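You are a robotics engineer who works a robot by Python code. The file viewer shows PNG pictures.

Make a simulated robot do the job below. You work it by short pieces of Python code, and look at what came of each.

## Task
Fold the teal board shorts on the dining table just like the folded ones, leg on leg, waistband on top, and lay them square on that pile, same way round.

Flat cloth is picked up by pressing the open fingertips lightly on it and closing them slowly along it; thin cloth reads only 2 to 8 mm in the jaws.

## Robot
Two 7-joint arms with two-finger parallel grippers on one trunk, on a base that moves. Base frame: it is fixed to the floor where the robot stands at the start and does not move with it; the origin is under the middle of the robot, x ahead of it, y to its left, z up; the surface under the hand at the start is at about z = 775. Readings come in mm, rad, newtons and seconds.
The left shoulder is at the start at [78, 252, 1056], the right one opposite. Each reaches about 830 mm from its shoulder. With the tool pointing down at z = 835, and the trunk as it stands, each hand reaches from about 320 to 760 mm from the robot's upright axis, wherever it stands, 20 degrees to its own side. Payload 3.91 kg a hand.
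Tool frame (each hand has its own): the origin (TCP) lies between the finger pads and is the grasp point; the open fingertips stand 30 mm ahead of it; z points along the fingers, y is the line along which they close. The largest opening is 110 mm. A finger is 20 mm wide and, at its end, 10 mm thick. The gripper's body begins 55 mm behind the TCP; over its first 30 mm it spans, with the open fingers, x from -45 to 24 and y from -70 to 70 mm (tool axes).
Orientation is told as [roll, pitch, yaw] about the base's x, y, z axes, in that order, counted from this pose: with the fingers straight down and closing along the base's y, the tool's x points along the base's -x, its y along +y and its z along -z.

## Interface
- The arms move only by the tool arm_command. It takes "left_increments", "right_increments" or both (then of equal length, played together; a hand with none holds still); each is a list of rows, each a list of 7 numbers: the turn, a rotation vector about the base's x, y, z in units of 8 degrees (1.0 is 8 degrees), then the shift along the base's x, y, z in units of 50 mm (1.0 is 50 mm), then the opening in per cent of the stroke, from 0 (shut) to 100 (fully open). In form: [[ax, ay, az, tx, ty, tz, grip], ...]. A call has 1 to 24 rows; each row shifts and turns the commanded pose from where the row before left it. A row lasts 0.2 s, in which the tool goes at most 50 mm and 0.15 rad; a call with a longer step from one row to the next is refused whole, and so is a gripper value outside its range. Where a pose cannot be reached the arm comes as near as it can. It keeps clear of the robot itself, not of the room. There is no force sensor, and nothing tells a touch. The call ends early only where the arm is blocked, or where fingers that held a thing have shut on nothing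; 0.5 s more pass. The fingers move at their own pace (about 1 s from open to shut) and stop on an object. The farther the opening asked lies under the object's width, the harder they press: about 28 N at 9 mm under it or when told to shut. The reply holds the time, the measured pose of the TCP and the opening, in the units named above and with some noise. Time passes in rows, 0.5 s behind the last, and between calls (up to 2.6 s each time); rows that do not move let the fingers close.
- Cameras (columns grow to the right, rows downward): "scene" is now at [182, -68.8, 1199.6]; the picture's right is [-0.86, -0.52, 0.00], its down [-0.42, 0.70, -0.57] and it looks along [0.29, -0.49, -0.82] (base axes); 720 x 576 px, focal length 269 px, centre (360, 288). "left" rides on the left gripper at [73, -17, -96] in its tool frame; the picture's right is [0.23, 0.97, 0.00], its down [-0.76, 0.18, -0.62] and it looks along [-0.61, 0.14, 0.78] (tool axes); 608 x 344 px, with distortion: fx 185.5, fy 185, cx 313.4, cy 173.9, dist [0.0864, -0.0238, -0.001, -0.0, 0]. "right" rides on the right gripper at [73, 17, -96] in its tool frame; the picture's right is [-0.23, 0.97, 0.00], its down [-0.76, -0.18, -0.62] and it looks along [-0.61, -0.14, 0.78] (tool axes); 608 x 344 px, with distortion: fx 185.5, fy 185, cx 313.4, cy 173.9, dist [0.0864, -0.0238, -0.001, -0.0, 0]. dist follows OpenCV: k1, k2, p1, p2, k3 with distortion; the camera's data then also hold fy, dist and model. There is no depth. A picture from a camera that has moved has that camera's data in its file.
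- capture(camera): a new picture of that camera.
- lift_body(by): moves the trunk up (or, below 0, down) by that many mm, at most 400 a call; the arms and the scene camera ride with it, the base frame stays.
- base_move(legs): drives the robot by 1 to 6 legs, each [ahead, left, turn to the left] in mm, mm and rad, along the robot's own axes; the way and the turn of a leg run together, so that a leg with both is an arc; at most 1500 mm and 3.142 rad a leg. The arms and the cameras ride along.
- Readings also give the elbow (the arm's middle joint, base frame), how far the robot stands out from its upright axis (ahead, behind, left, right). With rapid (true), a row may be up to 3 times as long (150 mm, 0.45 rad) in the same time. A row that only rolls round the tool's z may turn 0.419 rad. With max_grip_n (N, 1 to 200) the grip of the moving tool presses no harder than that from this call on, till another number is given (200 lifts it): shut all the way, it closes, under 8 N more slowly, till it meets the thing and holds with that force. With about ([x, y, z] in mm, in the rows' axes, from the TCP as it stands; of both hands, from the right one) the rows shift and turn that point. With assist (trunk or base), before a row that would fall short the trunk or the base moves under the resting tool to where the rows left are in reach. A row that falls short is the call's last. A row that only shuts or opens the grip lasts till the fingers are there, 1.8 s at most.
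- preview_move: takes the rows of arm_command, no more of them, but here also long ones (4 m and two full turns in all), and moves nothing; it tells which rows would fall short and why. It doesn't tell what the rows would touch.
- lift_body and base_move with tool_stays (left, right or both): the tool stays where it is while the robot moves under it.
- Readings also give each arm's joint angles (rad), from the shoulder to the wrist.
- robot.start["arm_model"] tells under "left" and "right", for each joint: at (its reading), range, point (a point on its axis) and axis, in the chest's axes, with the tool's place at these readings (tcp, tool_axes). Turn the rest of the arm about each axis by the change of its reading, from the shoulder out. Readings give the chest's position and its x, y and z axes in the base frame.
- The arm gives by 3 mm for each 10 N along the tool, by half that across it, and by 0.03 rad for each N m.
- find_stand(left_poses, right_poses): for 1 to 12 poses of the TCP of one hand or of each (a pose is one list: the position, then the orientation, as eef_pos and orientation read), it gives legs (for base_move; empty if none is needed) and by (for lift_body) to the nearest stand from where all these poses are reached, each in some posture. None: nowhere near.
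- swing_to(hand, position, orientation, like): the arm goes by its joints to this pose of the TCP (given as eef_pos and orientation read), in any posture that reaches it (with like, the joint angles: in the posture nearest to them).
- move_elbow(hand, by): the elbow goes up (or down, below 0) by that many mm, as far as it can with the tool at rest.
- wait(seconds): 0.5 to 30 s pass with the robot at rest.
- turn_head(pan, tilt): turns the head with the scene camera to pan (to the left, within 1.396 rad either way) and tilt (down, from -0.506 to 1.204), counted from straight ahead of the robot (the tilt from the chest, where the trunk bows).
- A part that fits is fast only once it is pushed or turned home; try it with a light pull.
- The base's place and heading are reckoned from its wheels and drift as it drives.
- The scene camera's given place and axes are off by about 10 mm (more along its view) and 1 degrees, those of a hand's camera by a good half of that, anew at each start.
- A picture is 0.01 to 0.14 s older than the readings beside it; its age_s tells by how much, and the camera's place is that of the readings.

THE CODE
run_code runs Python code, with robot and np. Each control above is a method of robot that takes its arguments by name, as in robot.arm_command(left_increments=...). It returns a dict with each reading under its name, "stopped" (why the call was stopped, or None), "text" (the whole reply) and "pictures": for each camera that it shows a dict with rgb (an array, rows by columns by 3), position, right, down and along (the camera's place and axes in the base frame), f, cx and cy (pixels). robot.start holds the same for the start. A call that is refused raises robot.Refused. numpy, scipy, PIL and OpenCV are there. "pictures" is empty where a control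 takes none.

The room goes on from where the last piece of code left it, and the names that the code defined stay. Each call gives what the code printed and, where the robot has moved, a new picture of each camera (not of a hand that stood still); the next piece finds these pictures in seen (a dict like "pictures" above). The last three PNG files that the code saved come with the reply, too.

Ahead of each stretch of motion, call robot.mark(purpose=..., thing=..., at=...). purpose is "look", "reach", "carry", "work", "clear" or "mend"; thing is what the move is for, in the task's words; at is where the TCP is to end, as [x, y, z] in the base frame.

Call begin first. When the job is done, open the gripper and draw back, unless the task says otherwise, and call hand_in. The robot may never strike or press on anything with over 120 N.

Request:
begin()

```text
The code runs in /workdir/runs/start0.
clock: 0.0
left_eef_pos: [431.3, -36.7, 1083.5]
left_orientation: [0.005, 0.003, 0.004]
left_finger_gap: 110.0
left_joint angles: [2.644, 0.113, -1.511, 1.515, -1.07, 1.71, -1.686]
left_elbow: [369.9, 260.1, 1218.0]
right_eef_pos: [339.0, -427.1, 1082.6]
right_orientation: [-0.007, -0.002, 0.002]
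right_finger_gap: 110.0
right_joint angles: [0.829, 1.951, 0.218, 2.061, 2.133, -1.798, 0.545]
right_elbow: [73.0, -559.2, 1188.1]
trunk travel left (down, up): [-318.0, 196.0]
robot x, y, heading: [1.4, -3.3, 0.0]
stands out: [480.0, 310.0, 320.0, 640.0]
chest position: [61.0, 0.1, 1066.4]
chest axes: [[0.842, 0.0, -0.5395], [0.0, 1.0, 0.0], [0.5395, 0.0, 0.842]]
head pan, tilt: [-1.03, 0.965]
at 0 s; pictures: scene, right, left
```

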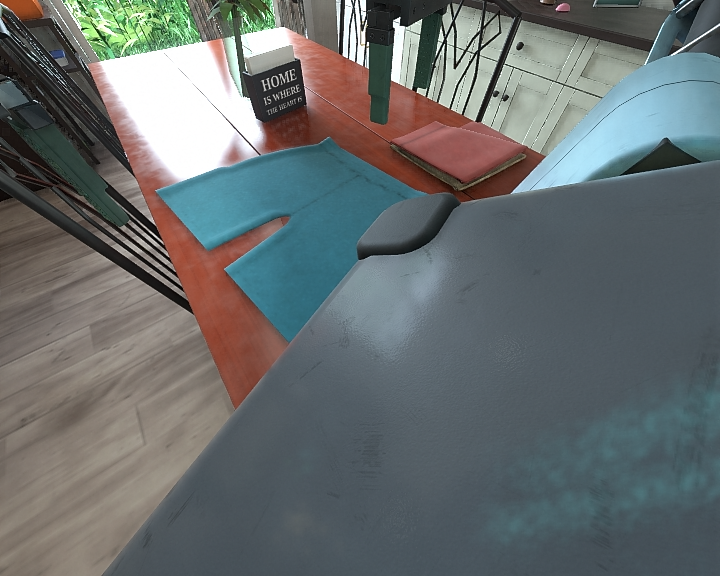

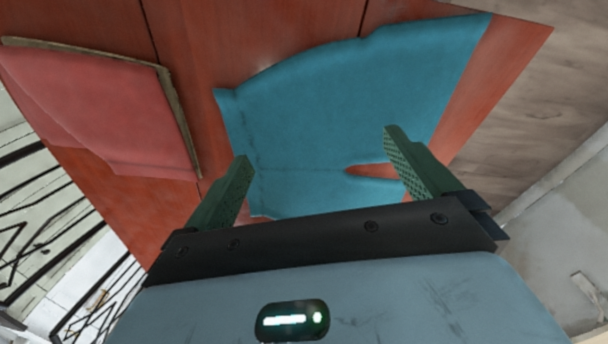

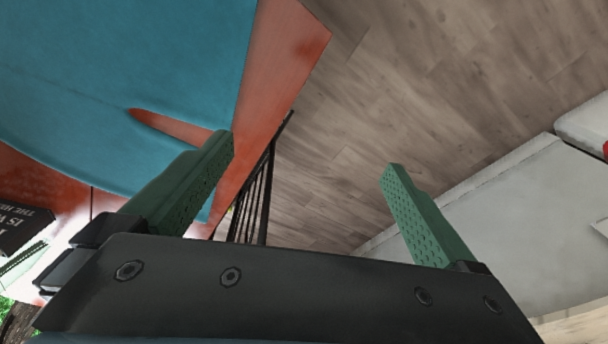

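```python
import cv2, json
from PIL import Image
print(robot.start.keys())
P0 = robot.start['pictures']
for k,v in P0.items():
    print(k,{a:(b if a!='rgb' else b.shape) for a,b in v.items()})
print(robot.start['arm_model'])
print(robot.start['text'])
def save(name, rgb, s=2):
    im=Image.fromarray(np.asarray(rgb).astype(np.uint8))
    im=im.resize((int(im.width*s),int(im.height*s)),Image.LANCZOS); im.save(name)
save('a.png',P0['scene']['rgb'][0:420,60:600],3)
save('b.png',P0['right']['rgb'],2.5)
```

```text
dict_keys(['stopped', 'text', 'clock', 'left_eef_pos', 'left_orientation', 'left_finger_gap', 'left_joint angles', 'left_elbow', 'right_eef_pos', 'right_orientation', 'right_finger_gap', 'right_joint angles', 'right_elbow', 'trunk travel left (down, up)', 'robot x, y, heading', 'stands out', 'chest position', 'chest axes', 'head pan, tilt', 'pictures', 'arm_model'])
scene {'position': array([ 182. ,  -68.8, 1199.6]), 'right': array([-0.8568, -0.5157,  0.    ]), 'down': array([-0.4241,  0.7045, -0.5691]), 'along': array([ 0.2935, -0.4876, -0.8222]), 'f': 268.7, 'cx': 360.0, 'cy': 288.0, 'age_s': 0.042, 'rgb': (576, 720, 3)}
right {'position': array([ 266.2, -409.2, 1178. ]), 'right': array([ 0.2254,  0.9742, -0.0056]), 'down': array([ 0.7618, -0.1727,  0.6244]), 'along': array([ 0.6073, -0.145 , -0.7811]), 'f': 185.5, 'cx': 313.4, 'cy': 173.9, 'fy': 185.0, 'dist': array([ 0.0864, -0.0238, -0.001 , -0.    ,  0.    ]), 'model': 'radial', 'age_s': 0.018, 'rgb': (344, 608, 3)}
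left {'position': array([ 360.4,  -54.5, 1178.4]), 'right': array([-0.231 ,  0.9729,  0.007 ]), 'down': array([0.7644, 0.177 , 0.62  ]), 'along': array([ 0.6021,  0.1486, -0.7846]), 'f': 185.5, 'cx': 313.4, 'cy': 173.9, 'fy': 185.0, 'dist': array([ 0.0864, -0.0238, -0.001 , -0.    ,  0.    ]), 'model': 'radial', 'age_s': 0.04, 'rgb': (344, 608, 3)}
{'left': {'at': [2.644, 0.11275, -1.51111, 1.5146, -1.07006, 1.70955, -1.68651], 'range': [[-1.15192, 2.96706], [-0.40143, 2.56563], [-2.56563, 2.56563], [0.03491, 2.51327], [-2.86234, 2.86234], [-2.00713, 2.00713], [-3.00197, 3.00197]], 'point': [[20.0, 182.0, 0.0], [20.0, 252.0, 0.0], [67.3, 263.2, 87.2], [177.9, 259.7, 294.4], [194.8, 168.0, 337.7], [200.6, -37.5, 374.4], [230.1, -37.3, 328.0]], 'axis': [[0.0, -1.0, 0.0], [-0.8788, 0.0, 0.4773], [-0.4742, -0.1126, -0.8732], [0.8804, -0.0593, -0.4705], [-0.0279, 0.984, -0.1761], [0.838, 0.1191, 0.5326], [-0.5359, -0.0046, 0.8443]], 'slides': [False, False, False, False, False, False, False], 'tcp': [302.4, -36.6, 214.0], 'tool_axes': [[-0.8443, -0.0037, -0.5359], [-0.0056, 1.0, 0.002], [0.5359, 0.0046, -0.8443]]}, 'right': {'at': [0.82903, 1.95163, 0.21799, 2.06141, 2.13367, -1.79769, 0.54507], 'range': [[-1.15192, 2.96706], [-0.40143, 2.56563], [-2.56563, 2.56563], [0.03491, 2.51327], [-2.86234, 2.86234], [-2.00713, 2.00713], [-3.00197, 3.00197]], 'point': [[20.0, -182.0, 0.0], [20.0, -252.0, 0.0], [-7.4, -344.7, 25.1], [-55.9, -558.5, 109.3], [1.2, -532.0, 190.5], [122.4, -425.8, 323.4], [152.2, -426.2, 277.2]], 'axis': [[0.0, -1.0, 0.0], [-0.6756, 0.0, -0.7372], [-0.2741, -0.9283, 0.2512], [-0.8143, 0.363, 0.453], [0.5805, 0.5083, 0.6362], [0.4339, -0.8542, 0.2865], [0.5409, -0.0074, -0.8411]], 'slides': [False, False, False, False, False, False, False], 'tcp': [225.2, -427.2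, 163.6], 'tool_axes': [[-0.8411, -0.0017, -0.5409], [0.0026, 1.0, -0.0071], [0.5409, -0.0074, -0.8411]]}}
clock: 0.0
left_eef_pos: [431.3, -36.7, 1083.5]
left_orientation: [0.005, 0.003, 0.004]
left_finger_gap: 110.0
left_joint angles: [2.644, 0.113, -1.511, 1.515, -1.07, 1.71, -1.686]
left_elbow: [369.9, 260.1, 1218.0]
right_eef_pos: [339.0, -427.1, 1082.6]
right_orientation: [-0.007, -0.002, 0.002]
right_finger_gap: 110.0
right_joint angles: [0.829, 1.951, 0.218, 2.061, 2.133, -1.798, 0.545]
right_elbow: [73.0, -559.2, 1188.1]
trunk travel left (down, up): [-318.0, 196.0]
robot x, y, heading: [1.4, -3.3, 0.0]
stands out: [480.0, 310.0, 320.0, 640.0]
chest position: [61.0, 0.1, 1066.4]
chest axes: [[0.842, 0.0, -0.5395], [0.0, 1.0, 0.0], [0.5395, 0.0, 0.842]]
head pan, tilt: [-1.03, 0.965]
at 0 s; pictures: a.png, b.png
```

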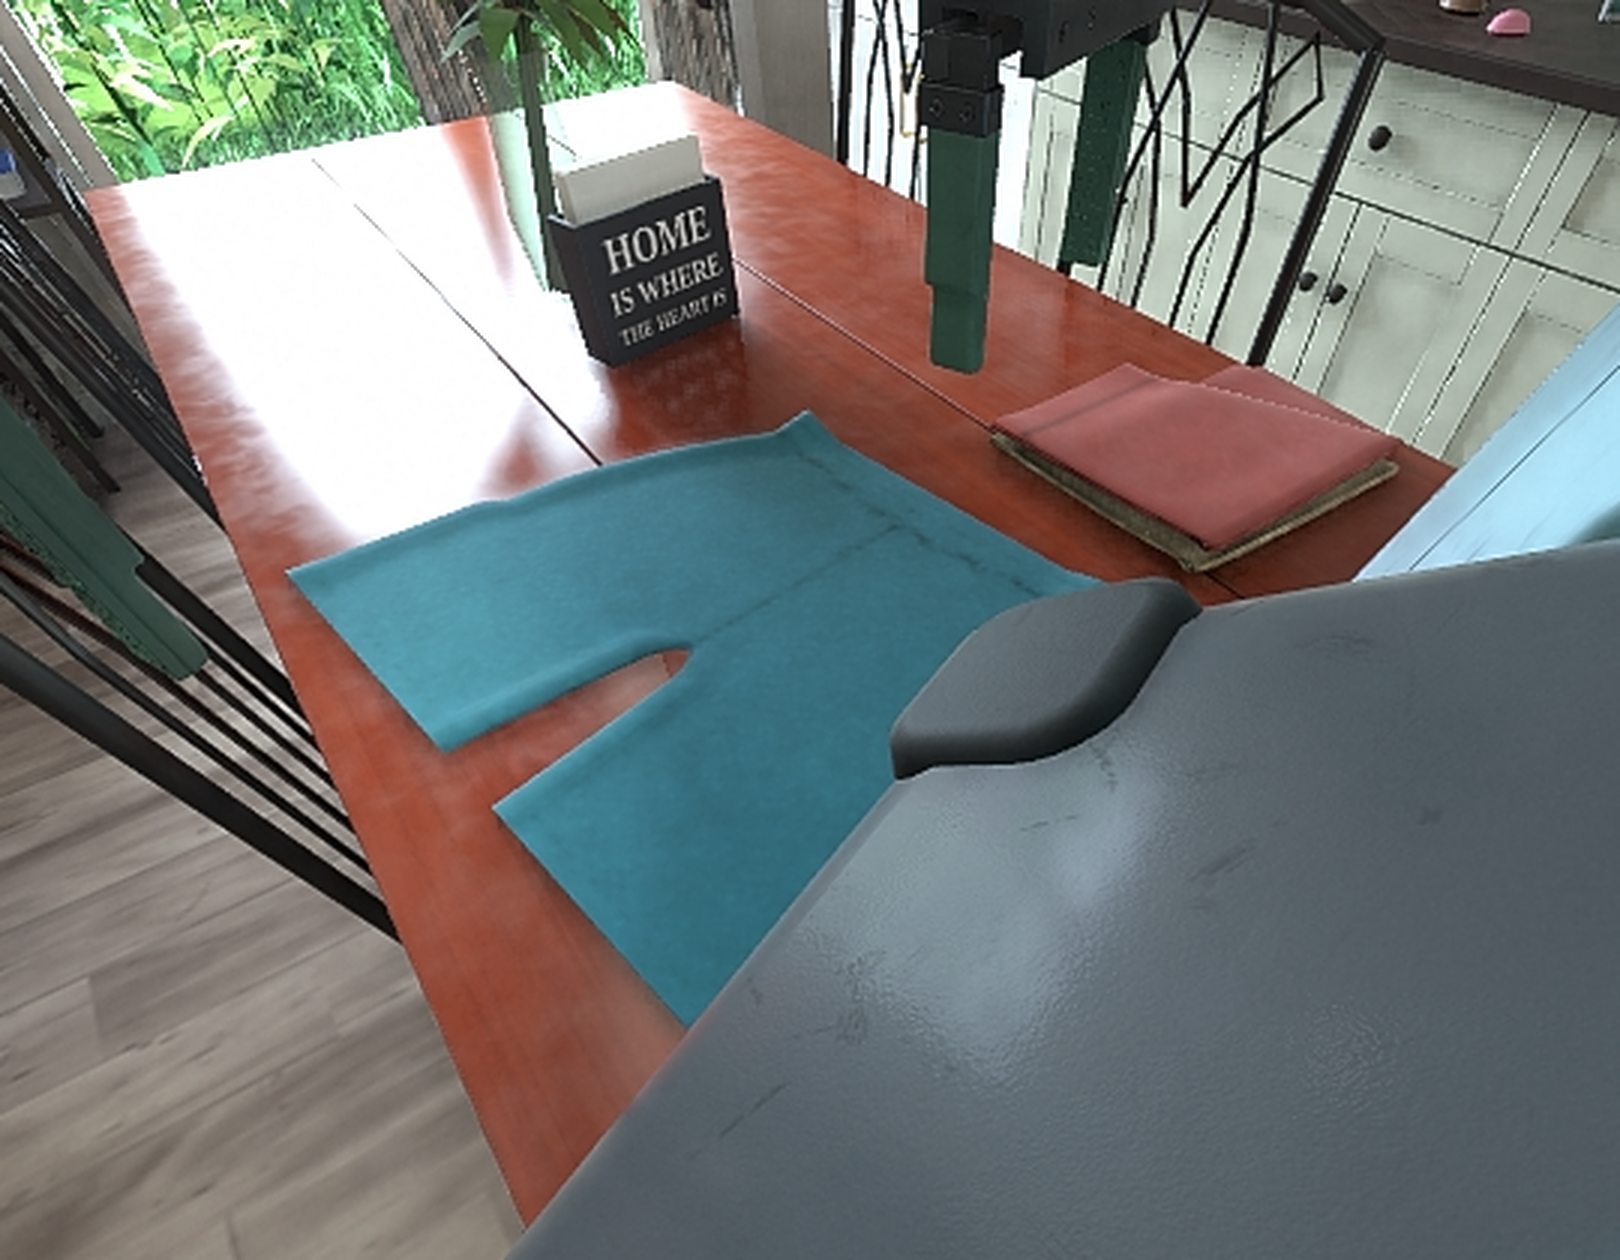

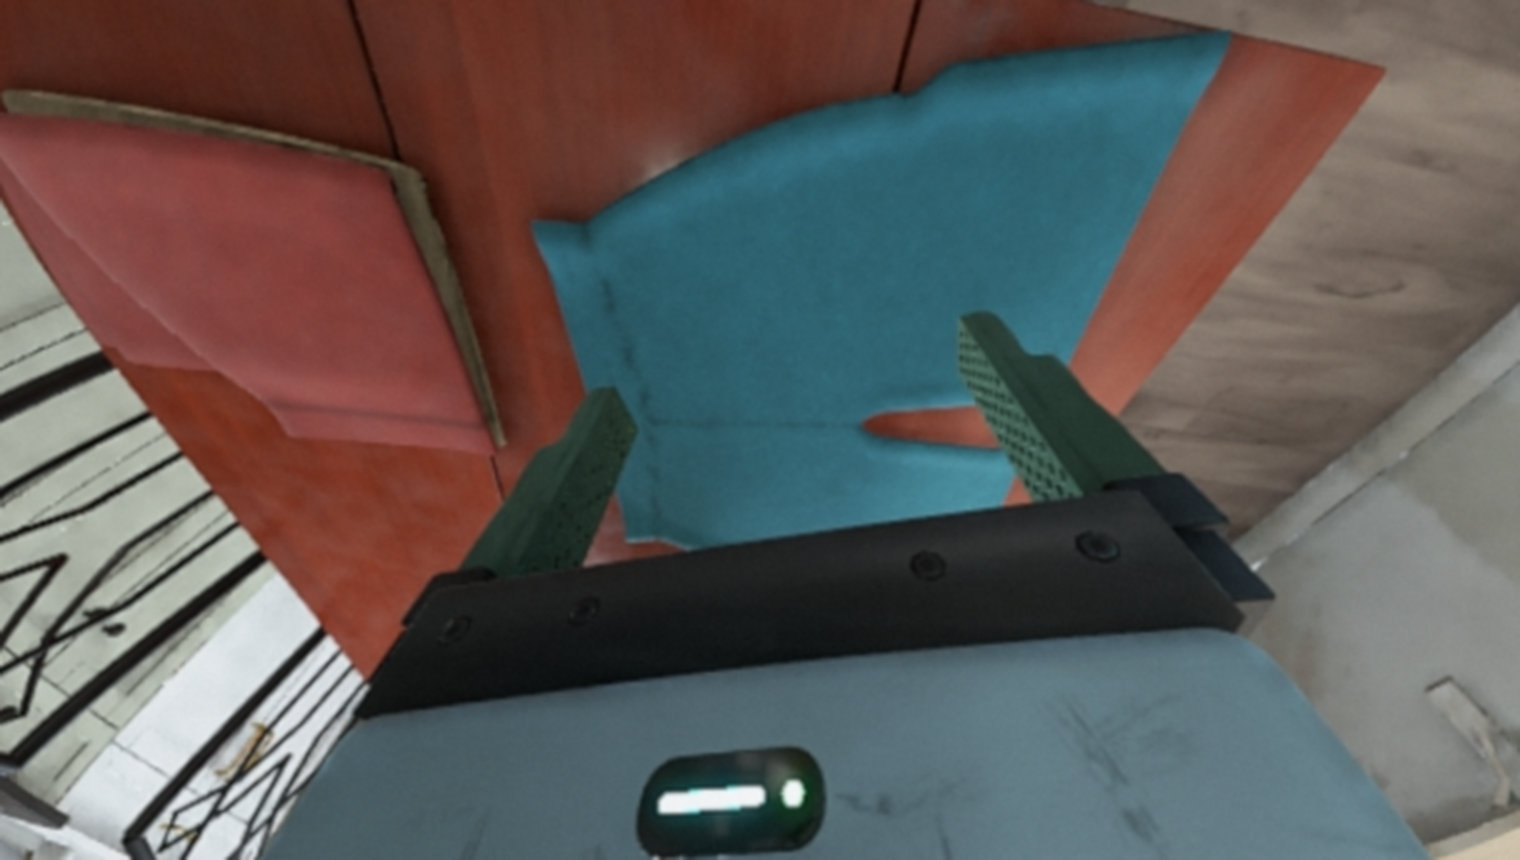

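```python
def proj(c,P):
    P=np.asarray(P,float); d=P-np.asarray(c['position'])
    z=d@c['along']; x=(d@c['right'])/z; y=(d@c['down'])/z
    if 'dist' in c and c.get('dist') is not None:
        k1,k2,p1,p2,k3=c['dist']; r2=x*x+y*y
        g=1+k1*r2+k2*r2**2+k3*r2**3
        xd=x*g+2*p1*x*y+p2*(r2+2*x*x); yd=y*g+p1*(r2+2*y*y)+2*p2*x*y
        bad=r2>3.6
        x=np.where(bad,-100,xd); y=np.where(bad,-100,yd)
    u=c['f']*x+c['cx']; v=c.get('fy',c['f'])*y+c['cy']
    u=np.where(z>1,u,-1e4); v=np.where(z>1,v,-1e4)
    return np.stack([u,v],-1)
def ray(c,u,v):
    x=(u-c['cx'])/c['f']; y=(v-c['cy'])/c.get('fy',c['f'])
    if 'dist' in c and c.get('dist') is not None:
        k1,k2,p1,p2,k3=c['dist']; xd,yd=x,y
        for i in range(60):
            r2=x*x+y*y; g=1+k1*r2+k2*r2**2+k3*r2**3
            x=(xd-2*p1*x*y-p2*(r2+2*x*x))/g; y=(yd-p1*(r2+2*y*y)-2*p2*x*y)/g
    d=np.asarray(c['along'])+x*np.asarray(c['right'])+y*np.asarray(c['down'])
    return d/np.linalg.norm(d)
def onz(c,u,v,z=775):
    d=ray(c,u,v); p=np.asarray(c['position']); return p+d*(z-p[2])/d[2]
def tri(obs):
    A=np.zeros((3,3)); b=np.zeros(3)
    for c,u,v in obs:
        d=ray(c,u,v); M=np.eye(3)-np.outer(d,d); A+=M; b+=M@np.asarray(c['position'])
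    p=np.linalg.solve(A,b)
    return p,[np.round(proj(c,p)-[u,v],1) for c,u,v in obs]
def ortho(c,name=None,z=775,xr=(0,1000),yr=(-1100,100),s=1.2,grid=100,marks=None):
    # up = +x, left = +y
    H=int((xr[1]-xr[0])*s); W=int((yr[1]-yr[0])*s)
    X=xr[1]-np.arange(H)/s; Y=yr[1]-np.arange(W)/s
    G=np.stack([np.repeat(X[:,None],W,1),np.repeat(Y[None],H,0),np.full((H,W),z)],-1)
    uv=proj(c,G).astype(np.float32)
    im=cv2.remap(np.ascontiguousarray(c['rgb']).astype(np.uint8),uv[...,0],uv[...,1],cv2.INTER_CUBIC)
    if grid:
        ov=im.copy()
        for x in range(int(np.ceil(xr[0]/grid)*grid),int(xr[1])+1,grid):
            r=int((xr[1]-x)*s); cv2.line(ov,(0,r),(W,r),(255,255,0),1); cv2.putText(im,str(x),(2,r-3),0,0.5,(255,255,255),1);cv2.putText(ov,str(x),(2,r-3),0,0.5,(255,255,255),1)
        for y in range(int(np.ceil(yr[0]/grid)*grid),int(yr[1])+1,grid):
            q=int((yr[1]-y)*s); cv2.line(ov,(q,0),(q,H),(255,255,0),1); cv2.putText(im,str(y),(q+2,14),0,0.5,(255,255,255),1);cv2.putText(ov,str(y),(q+2,14),0,0.5,(255,255,255),1)
        im=cv2.addWeighted(im,0.7,ov,0.3,0)
    if marks is not None:
        for m in marks: cv2.circle(im,(int((yr[1]-m[1])*s),int((xr[1]-m[0])*s)),3,(255,0,255),-1)
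    if name: Image.fromarray(im).save(name)
    return im
for k in P0: ortho(P0[k],'o_%s.png'%k)
```

```text
at 0 s; pictures: o_scene.png, o_right.png, o_left.png
```

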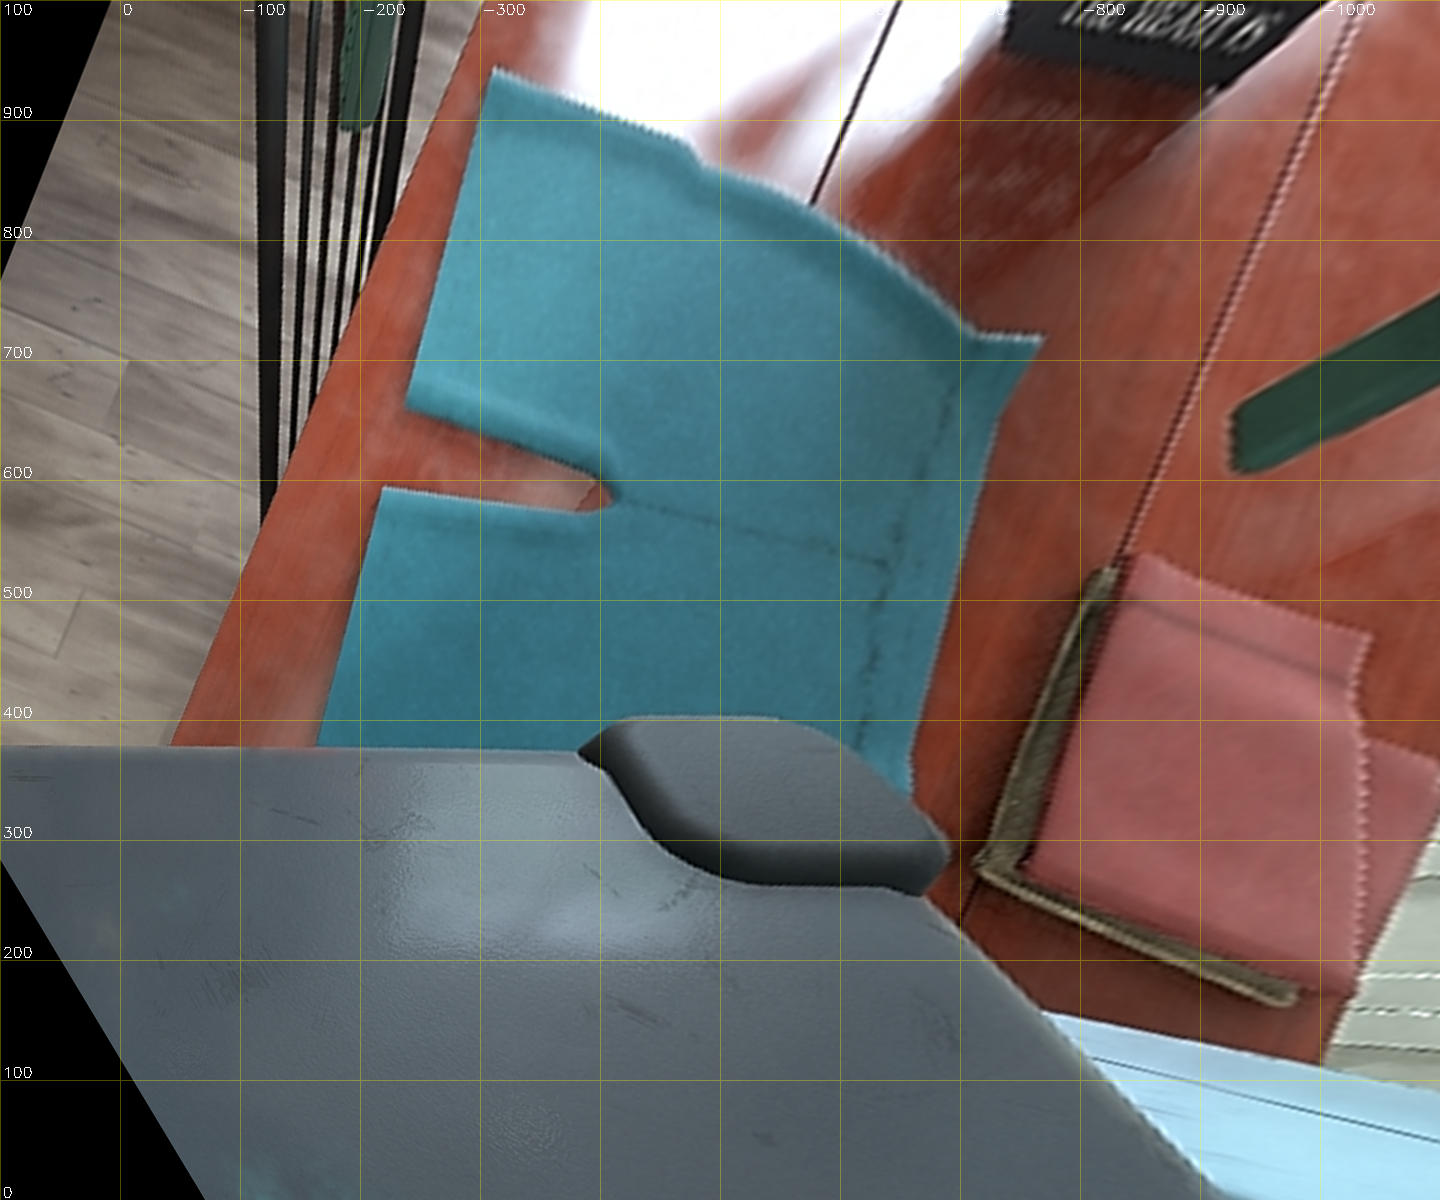

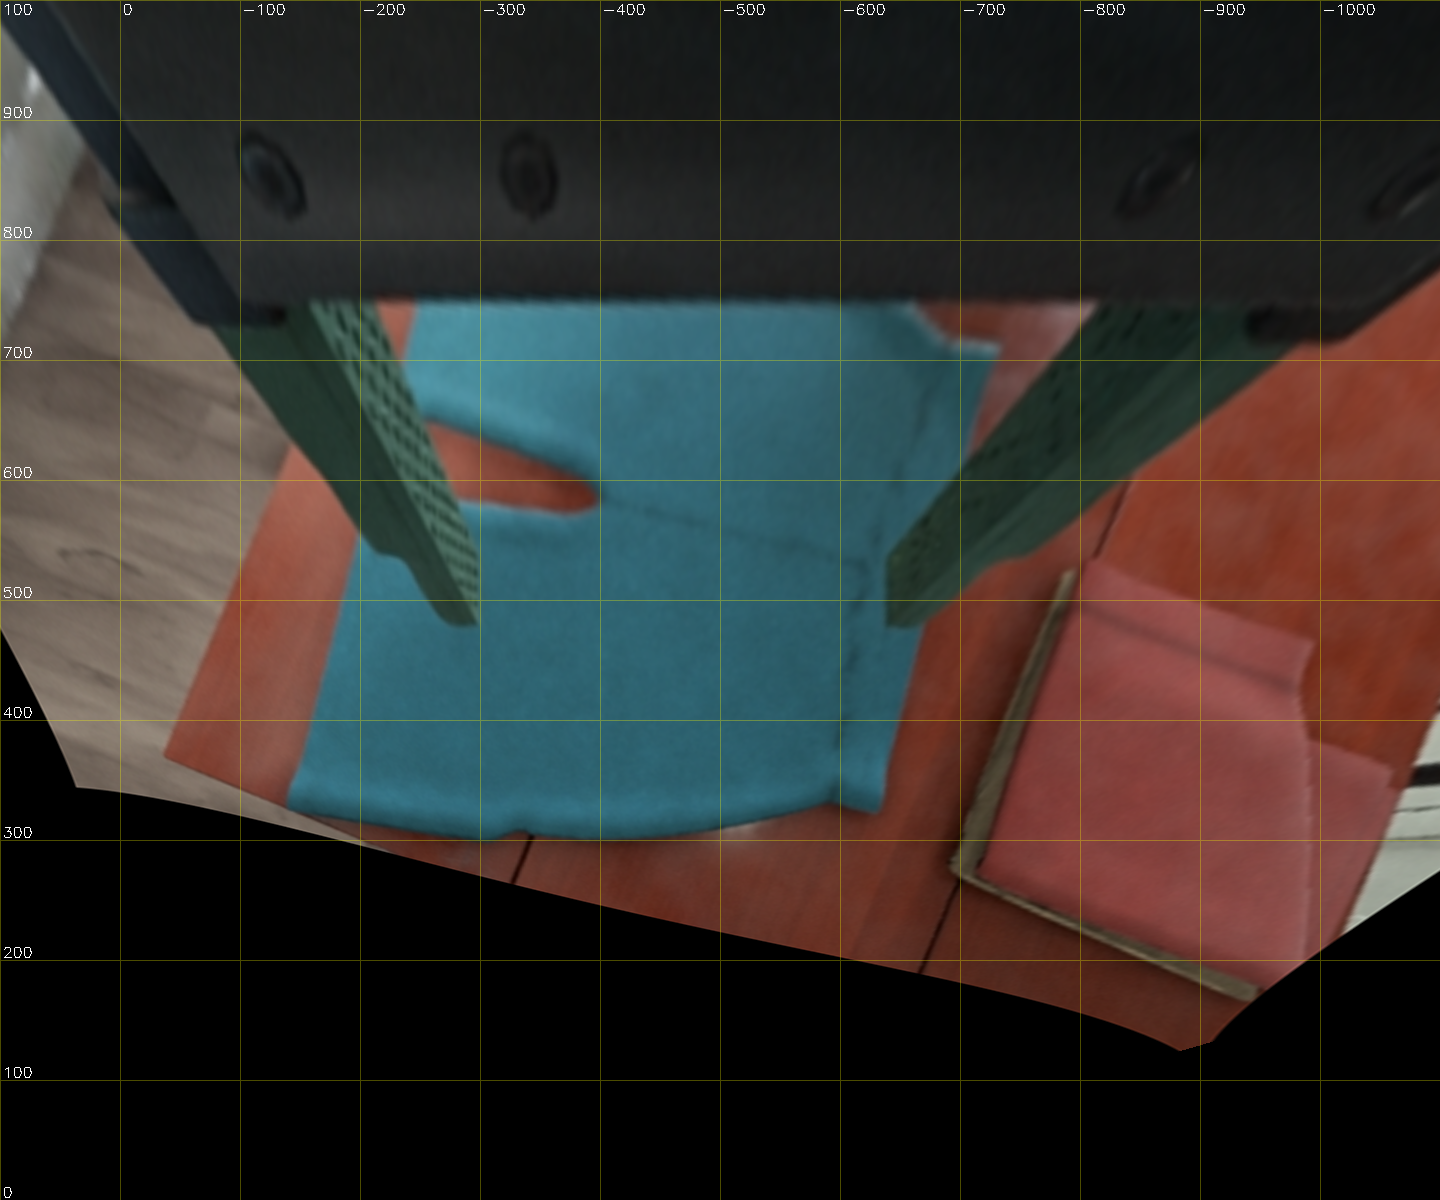

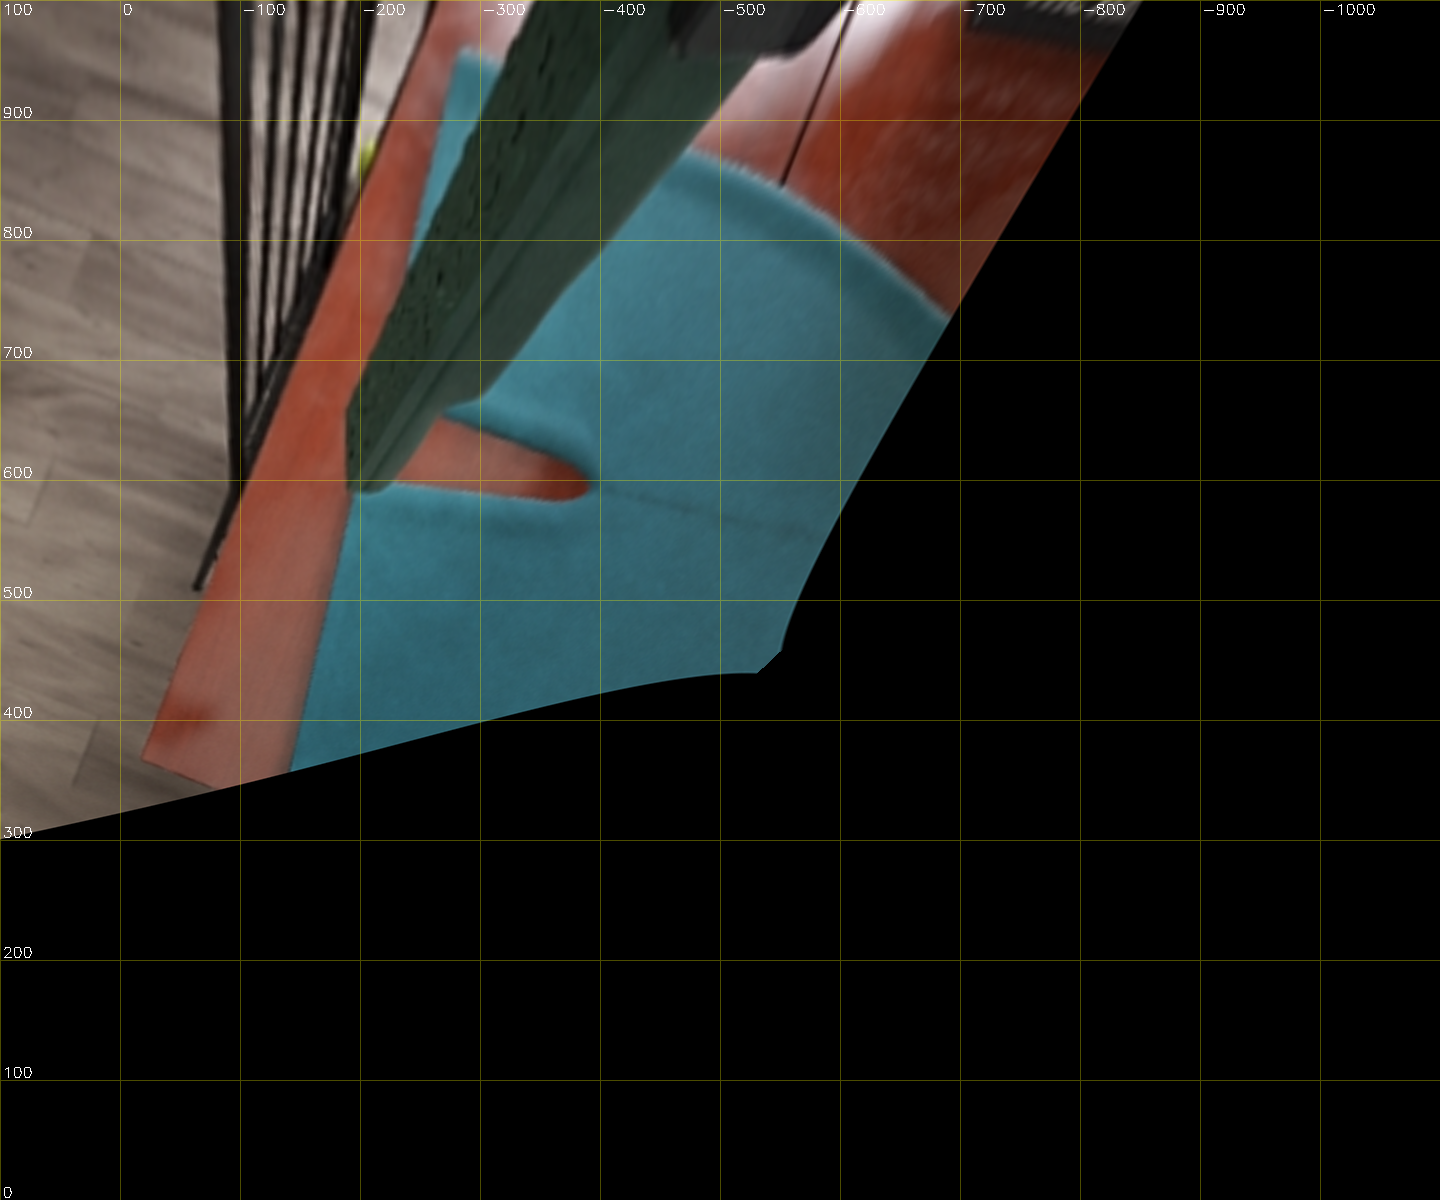

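```python
from scipy.spatial.transform import Rotation as Rot
R0=np.array([[-1,0,0],[0,1,0],[0,0,-1.]])
def R_from_rpy(o): return Rot.from_euler('xyz',o).as_matrix()@R0
def rpy_from_R(R): return Rot.from_matrix(R@R0.T).as_euler('xyz')
for d in [700,750,800,850,900,950]:
    for pitch in [0,-0.5,-0.9]:
        r=robot.find_stand(left_poses=[[d,230,800,0,pitch,0]],right_poses=[[d,-230,800,0,pitch,0]])
        print(d,pitch,{k:v for k,v in r.items() if k in('legs','by')} if r else r)
print(r)
```

```text
700 0 {'legs': [[150.0, 0.0, 0.0]], 'by': 0.0}
700 -0.5 {'legs': [], 'by': -100.0}
700 -0.9 {'legs': [], 'by': 0.0}
750 0 {'legs': [[150.0, 0.0, 0.0]], 'by': -100.0}
750 -0.5 {'legs': [[75.0, 0.0, 0.0]], 'by': 0.0}
750 -0.9 {'legs': [], 'by': -100.0}
800 0 {'legs': [[225.0, 75.0, 0.0]], 'by': 0.0}
800 -0.5 {'legs': [[150.0, 0.0, 0.0]], 'by': 0.0}
800 -0.9 {'legs': [[75.0, 0.0, 0.0]], 'by': -100.0}
850 0 {'legs': [[300.0, 150.0, 0.0]], 'by': 0.0}
850 -0.5 {'legs': [[150.0, 0.0, 0.0]], 'by': -100.0}
850 -0.9 {'legs': [[150.0, 0.0, 0.0]], 'by': 0.0}
900 0 {'legs': [[375.0, 225.0, 0.0]], 'by': 0.0}
900 -0.5 {'legs': [[225.0, 75.0, 0.0]], 'by': -100.0}
900 -0.9 {'legs': [[150.0, 0.0, 0.0]], 'by': -100.0}
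950 0 {'legs': [[450.0, 225.0, 0.0]], 'by': 0.0}
950 -0.5 {'legs': [[300.0, 150.0, 0.0]], 'by': 0.0}
950 -0.9 {'legs': [[225.0, 75.0, 0.0]], 'by': -100.0}
{'stopped': None, 'text': 'legs: [[225.0, 75.0, 0.0]]\nby: -100.0', 'legs': [[225.0, 75.0, 0.0]], 'by': -100.0, 'pictures': {}}
at 0 s; pictures: scene
```

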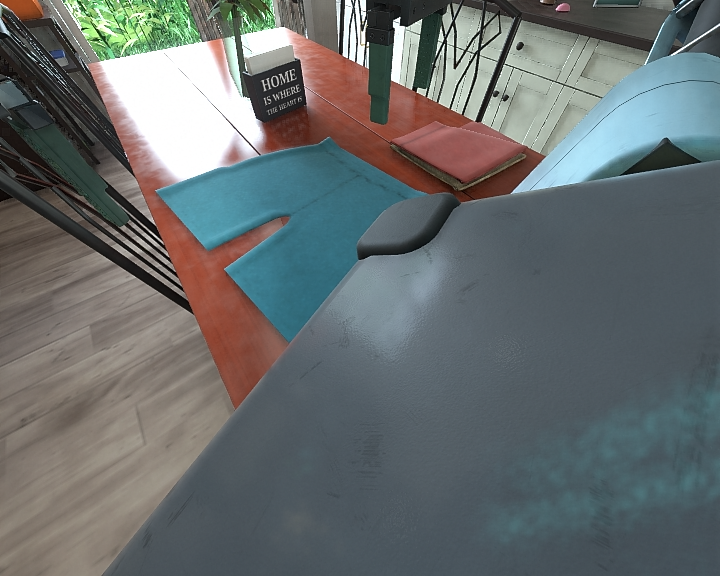

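```python
save('a.png',P0['scene']['rgb'][110:210,380:550],9)
save('b.png',P0['right']['rgb'][20:200,0:220],6)
```

```text
at 0 s; pictures: a.png, b.png
```

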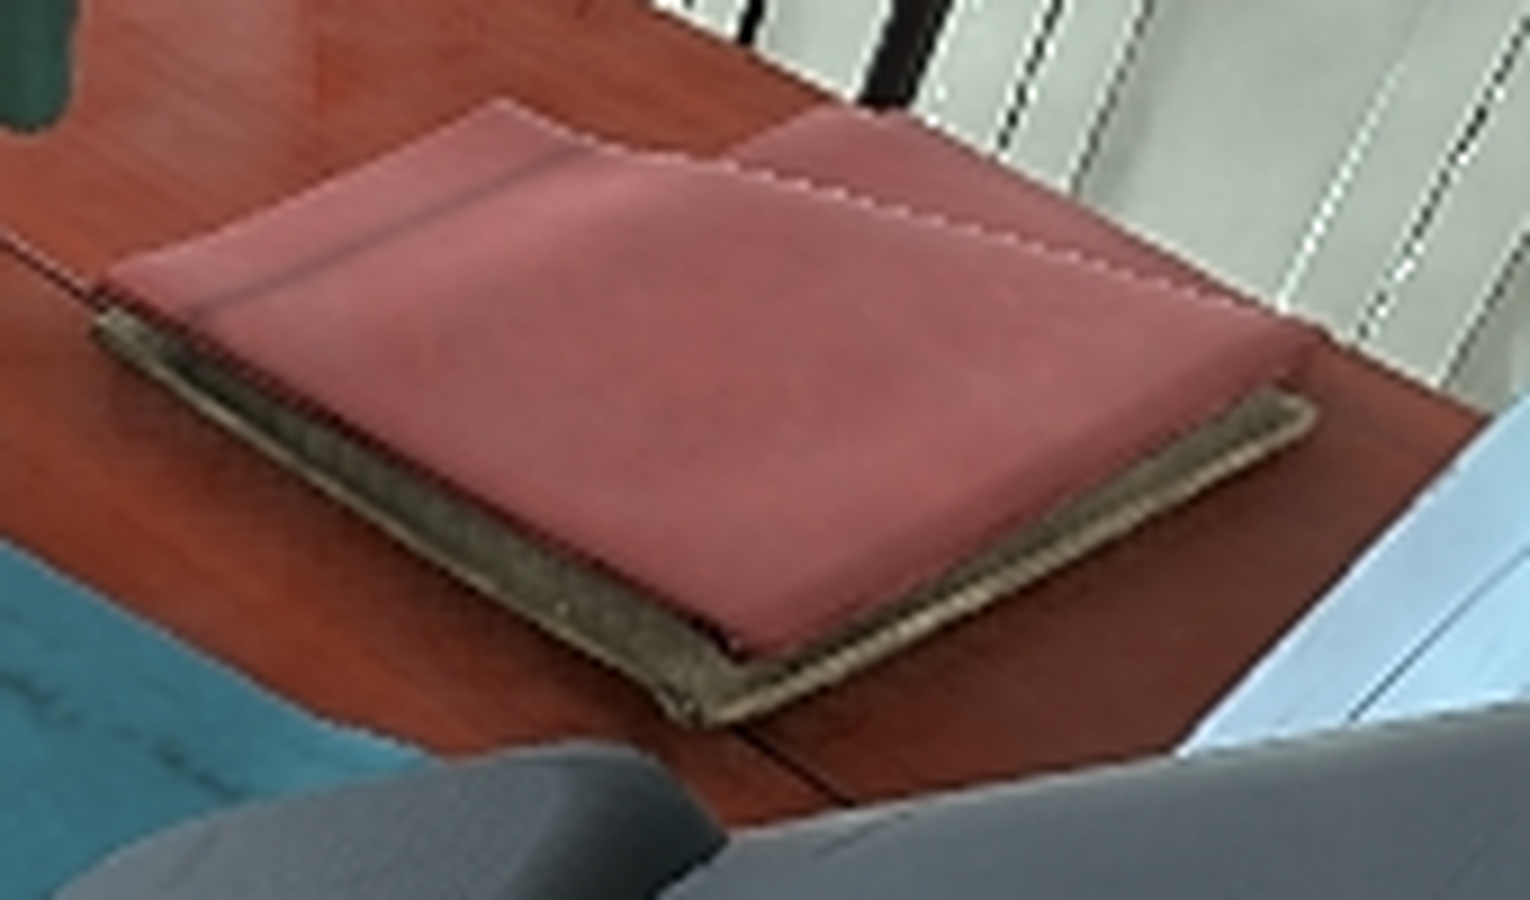

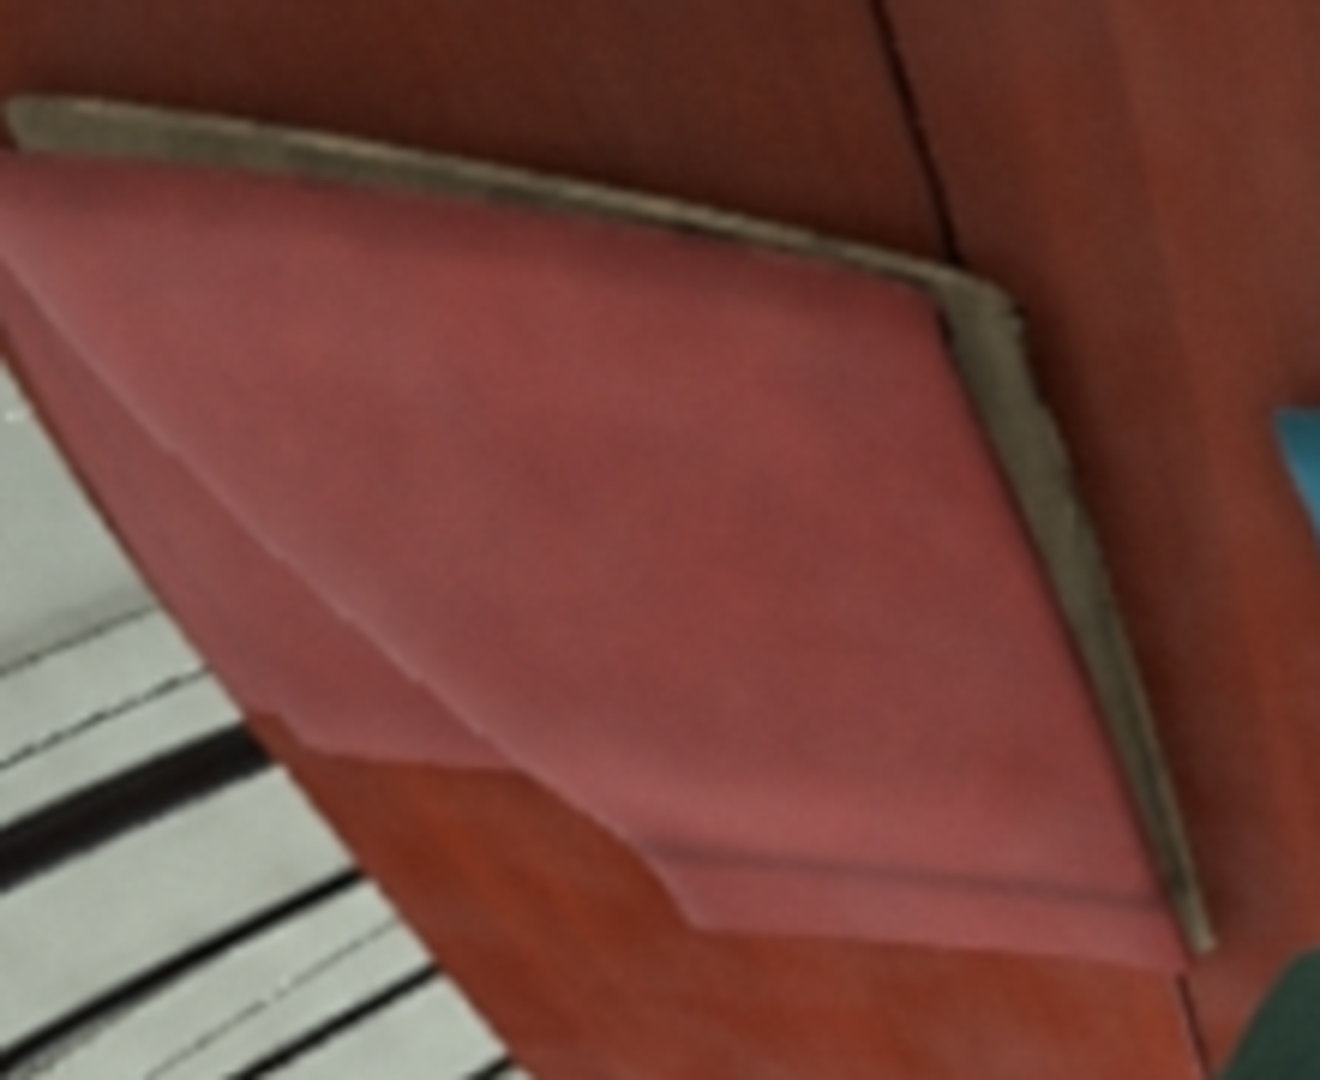

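```python
robot.mark(purpose="look",thing="dining table and teal board shorts",at=[431,-37,1083])
r=robot.turn_head(pan=-0.3,tilt=1.15)
print(r['text'])
S1=robot.capture(camera='scene')['pictures']['scene']
print({a:b for a,b in S1.items() if a!='rgb'})
ortho(S1,'o.png')
save('a.png',S1['rgb'],2)
```

```text
clock: 1.2
left_eef_pos: [431.3, -36.8, 1083.5]
left_orientation: [0.005, 0.003, 0.004]
left_finger_gap: 110.0
left_joint angles: [2.644, 0.113, -1.511, 1.515, -1.07, 1.71, -1.686]
left_elbow: [369.9, 260.1, 1218.0]
right_eef_pos: [339.0, -427.1, 1082.6]
right_orientation: [-0.007, -0.002, 0.002]
right_finger_gap: 110.0
right_joint angles: [0.829, 1.951, 0.218, 2.061, 2.133, -1.798, 0.545]
right_elbow: [73.0, -559.2, 1188.1]
trunk travel left (down, up): [-318.0, 196.0]
robot x, y, heading: [1.4, -3.3, 0.0]
stands out: [480.0, 310.0, 320.0, 640.0]
chest position: [61.0, 0.1, 1066.4]
chest axes: [[0.842, 0.0, -0.5395], [0.0, 1.0, 0.0], [0.5395, 0.0, 0.842]]
head pan, tilt: [-0.766, 1.033]
cut short: leg 1
{'position': array([ 194.8,  -52.2, 1194.3]), 'right': array([-0.6933, -0.7207,  0.    ]), 'down': array([-0.619 ,  0.5955, -0.512 ]), 'along': array([ 0.369, -0.355, -0.859]), 'f': 268.7, 'cx': 360.0, 'cy': 288.0, 'age_s': 0.044}
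at 1 s; pictures: scene, o.png, a.png
```

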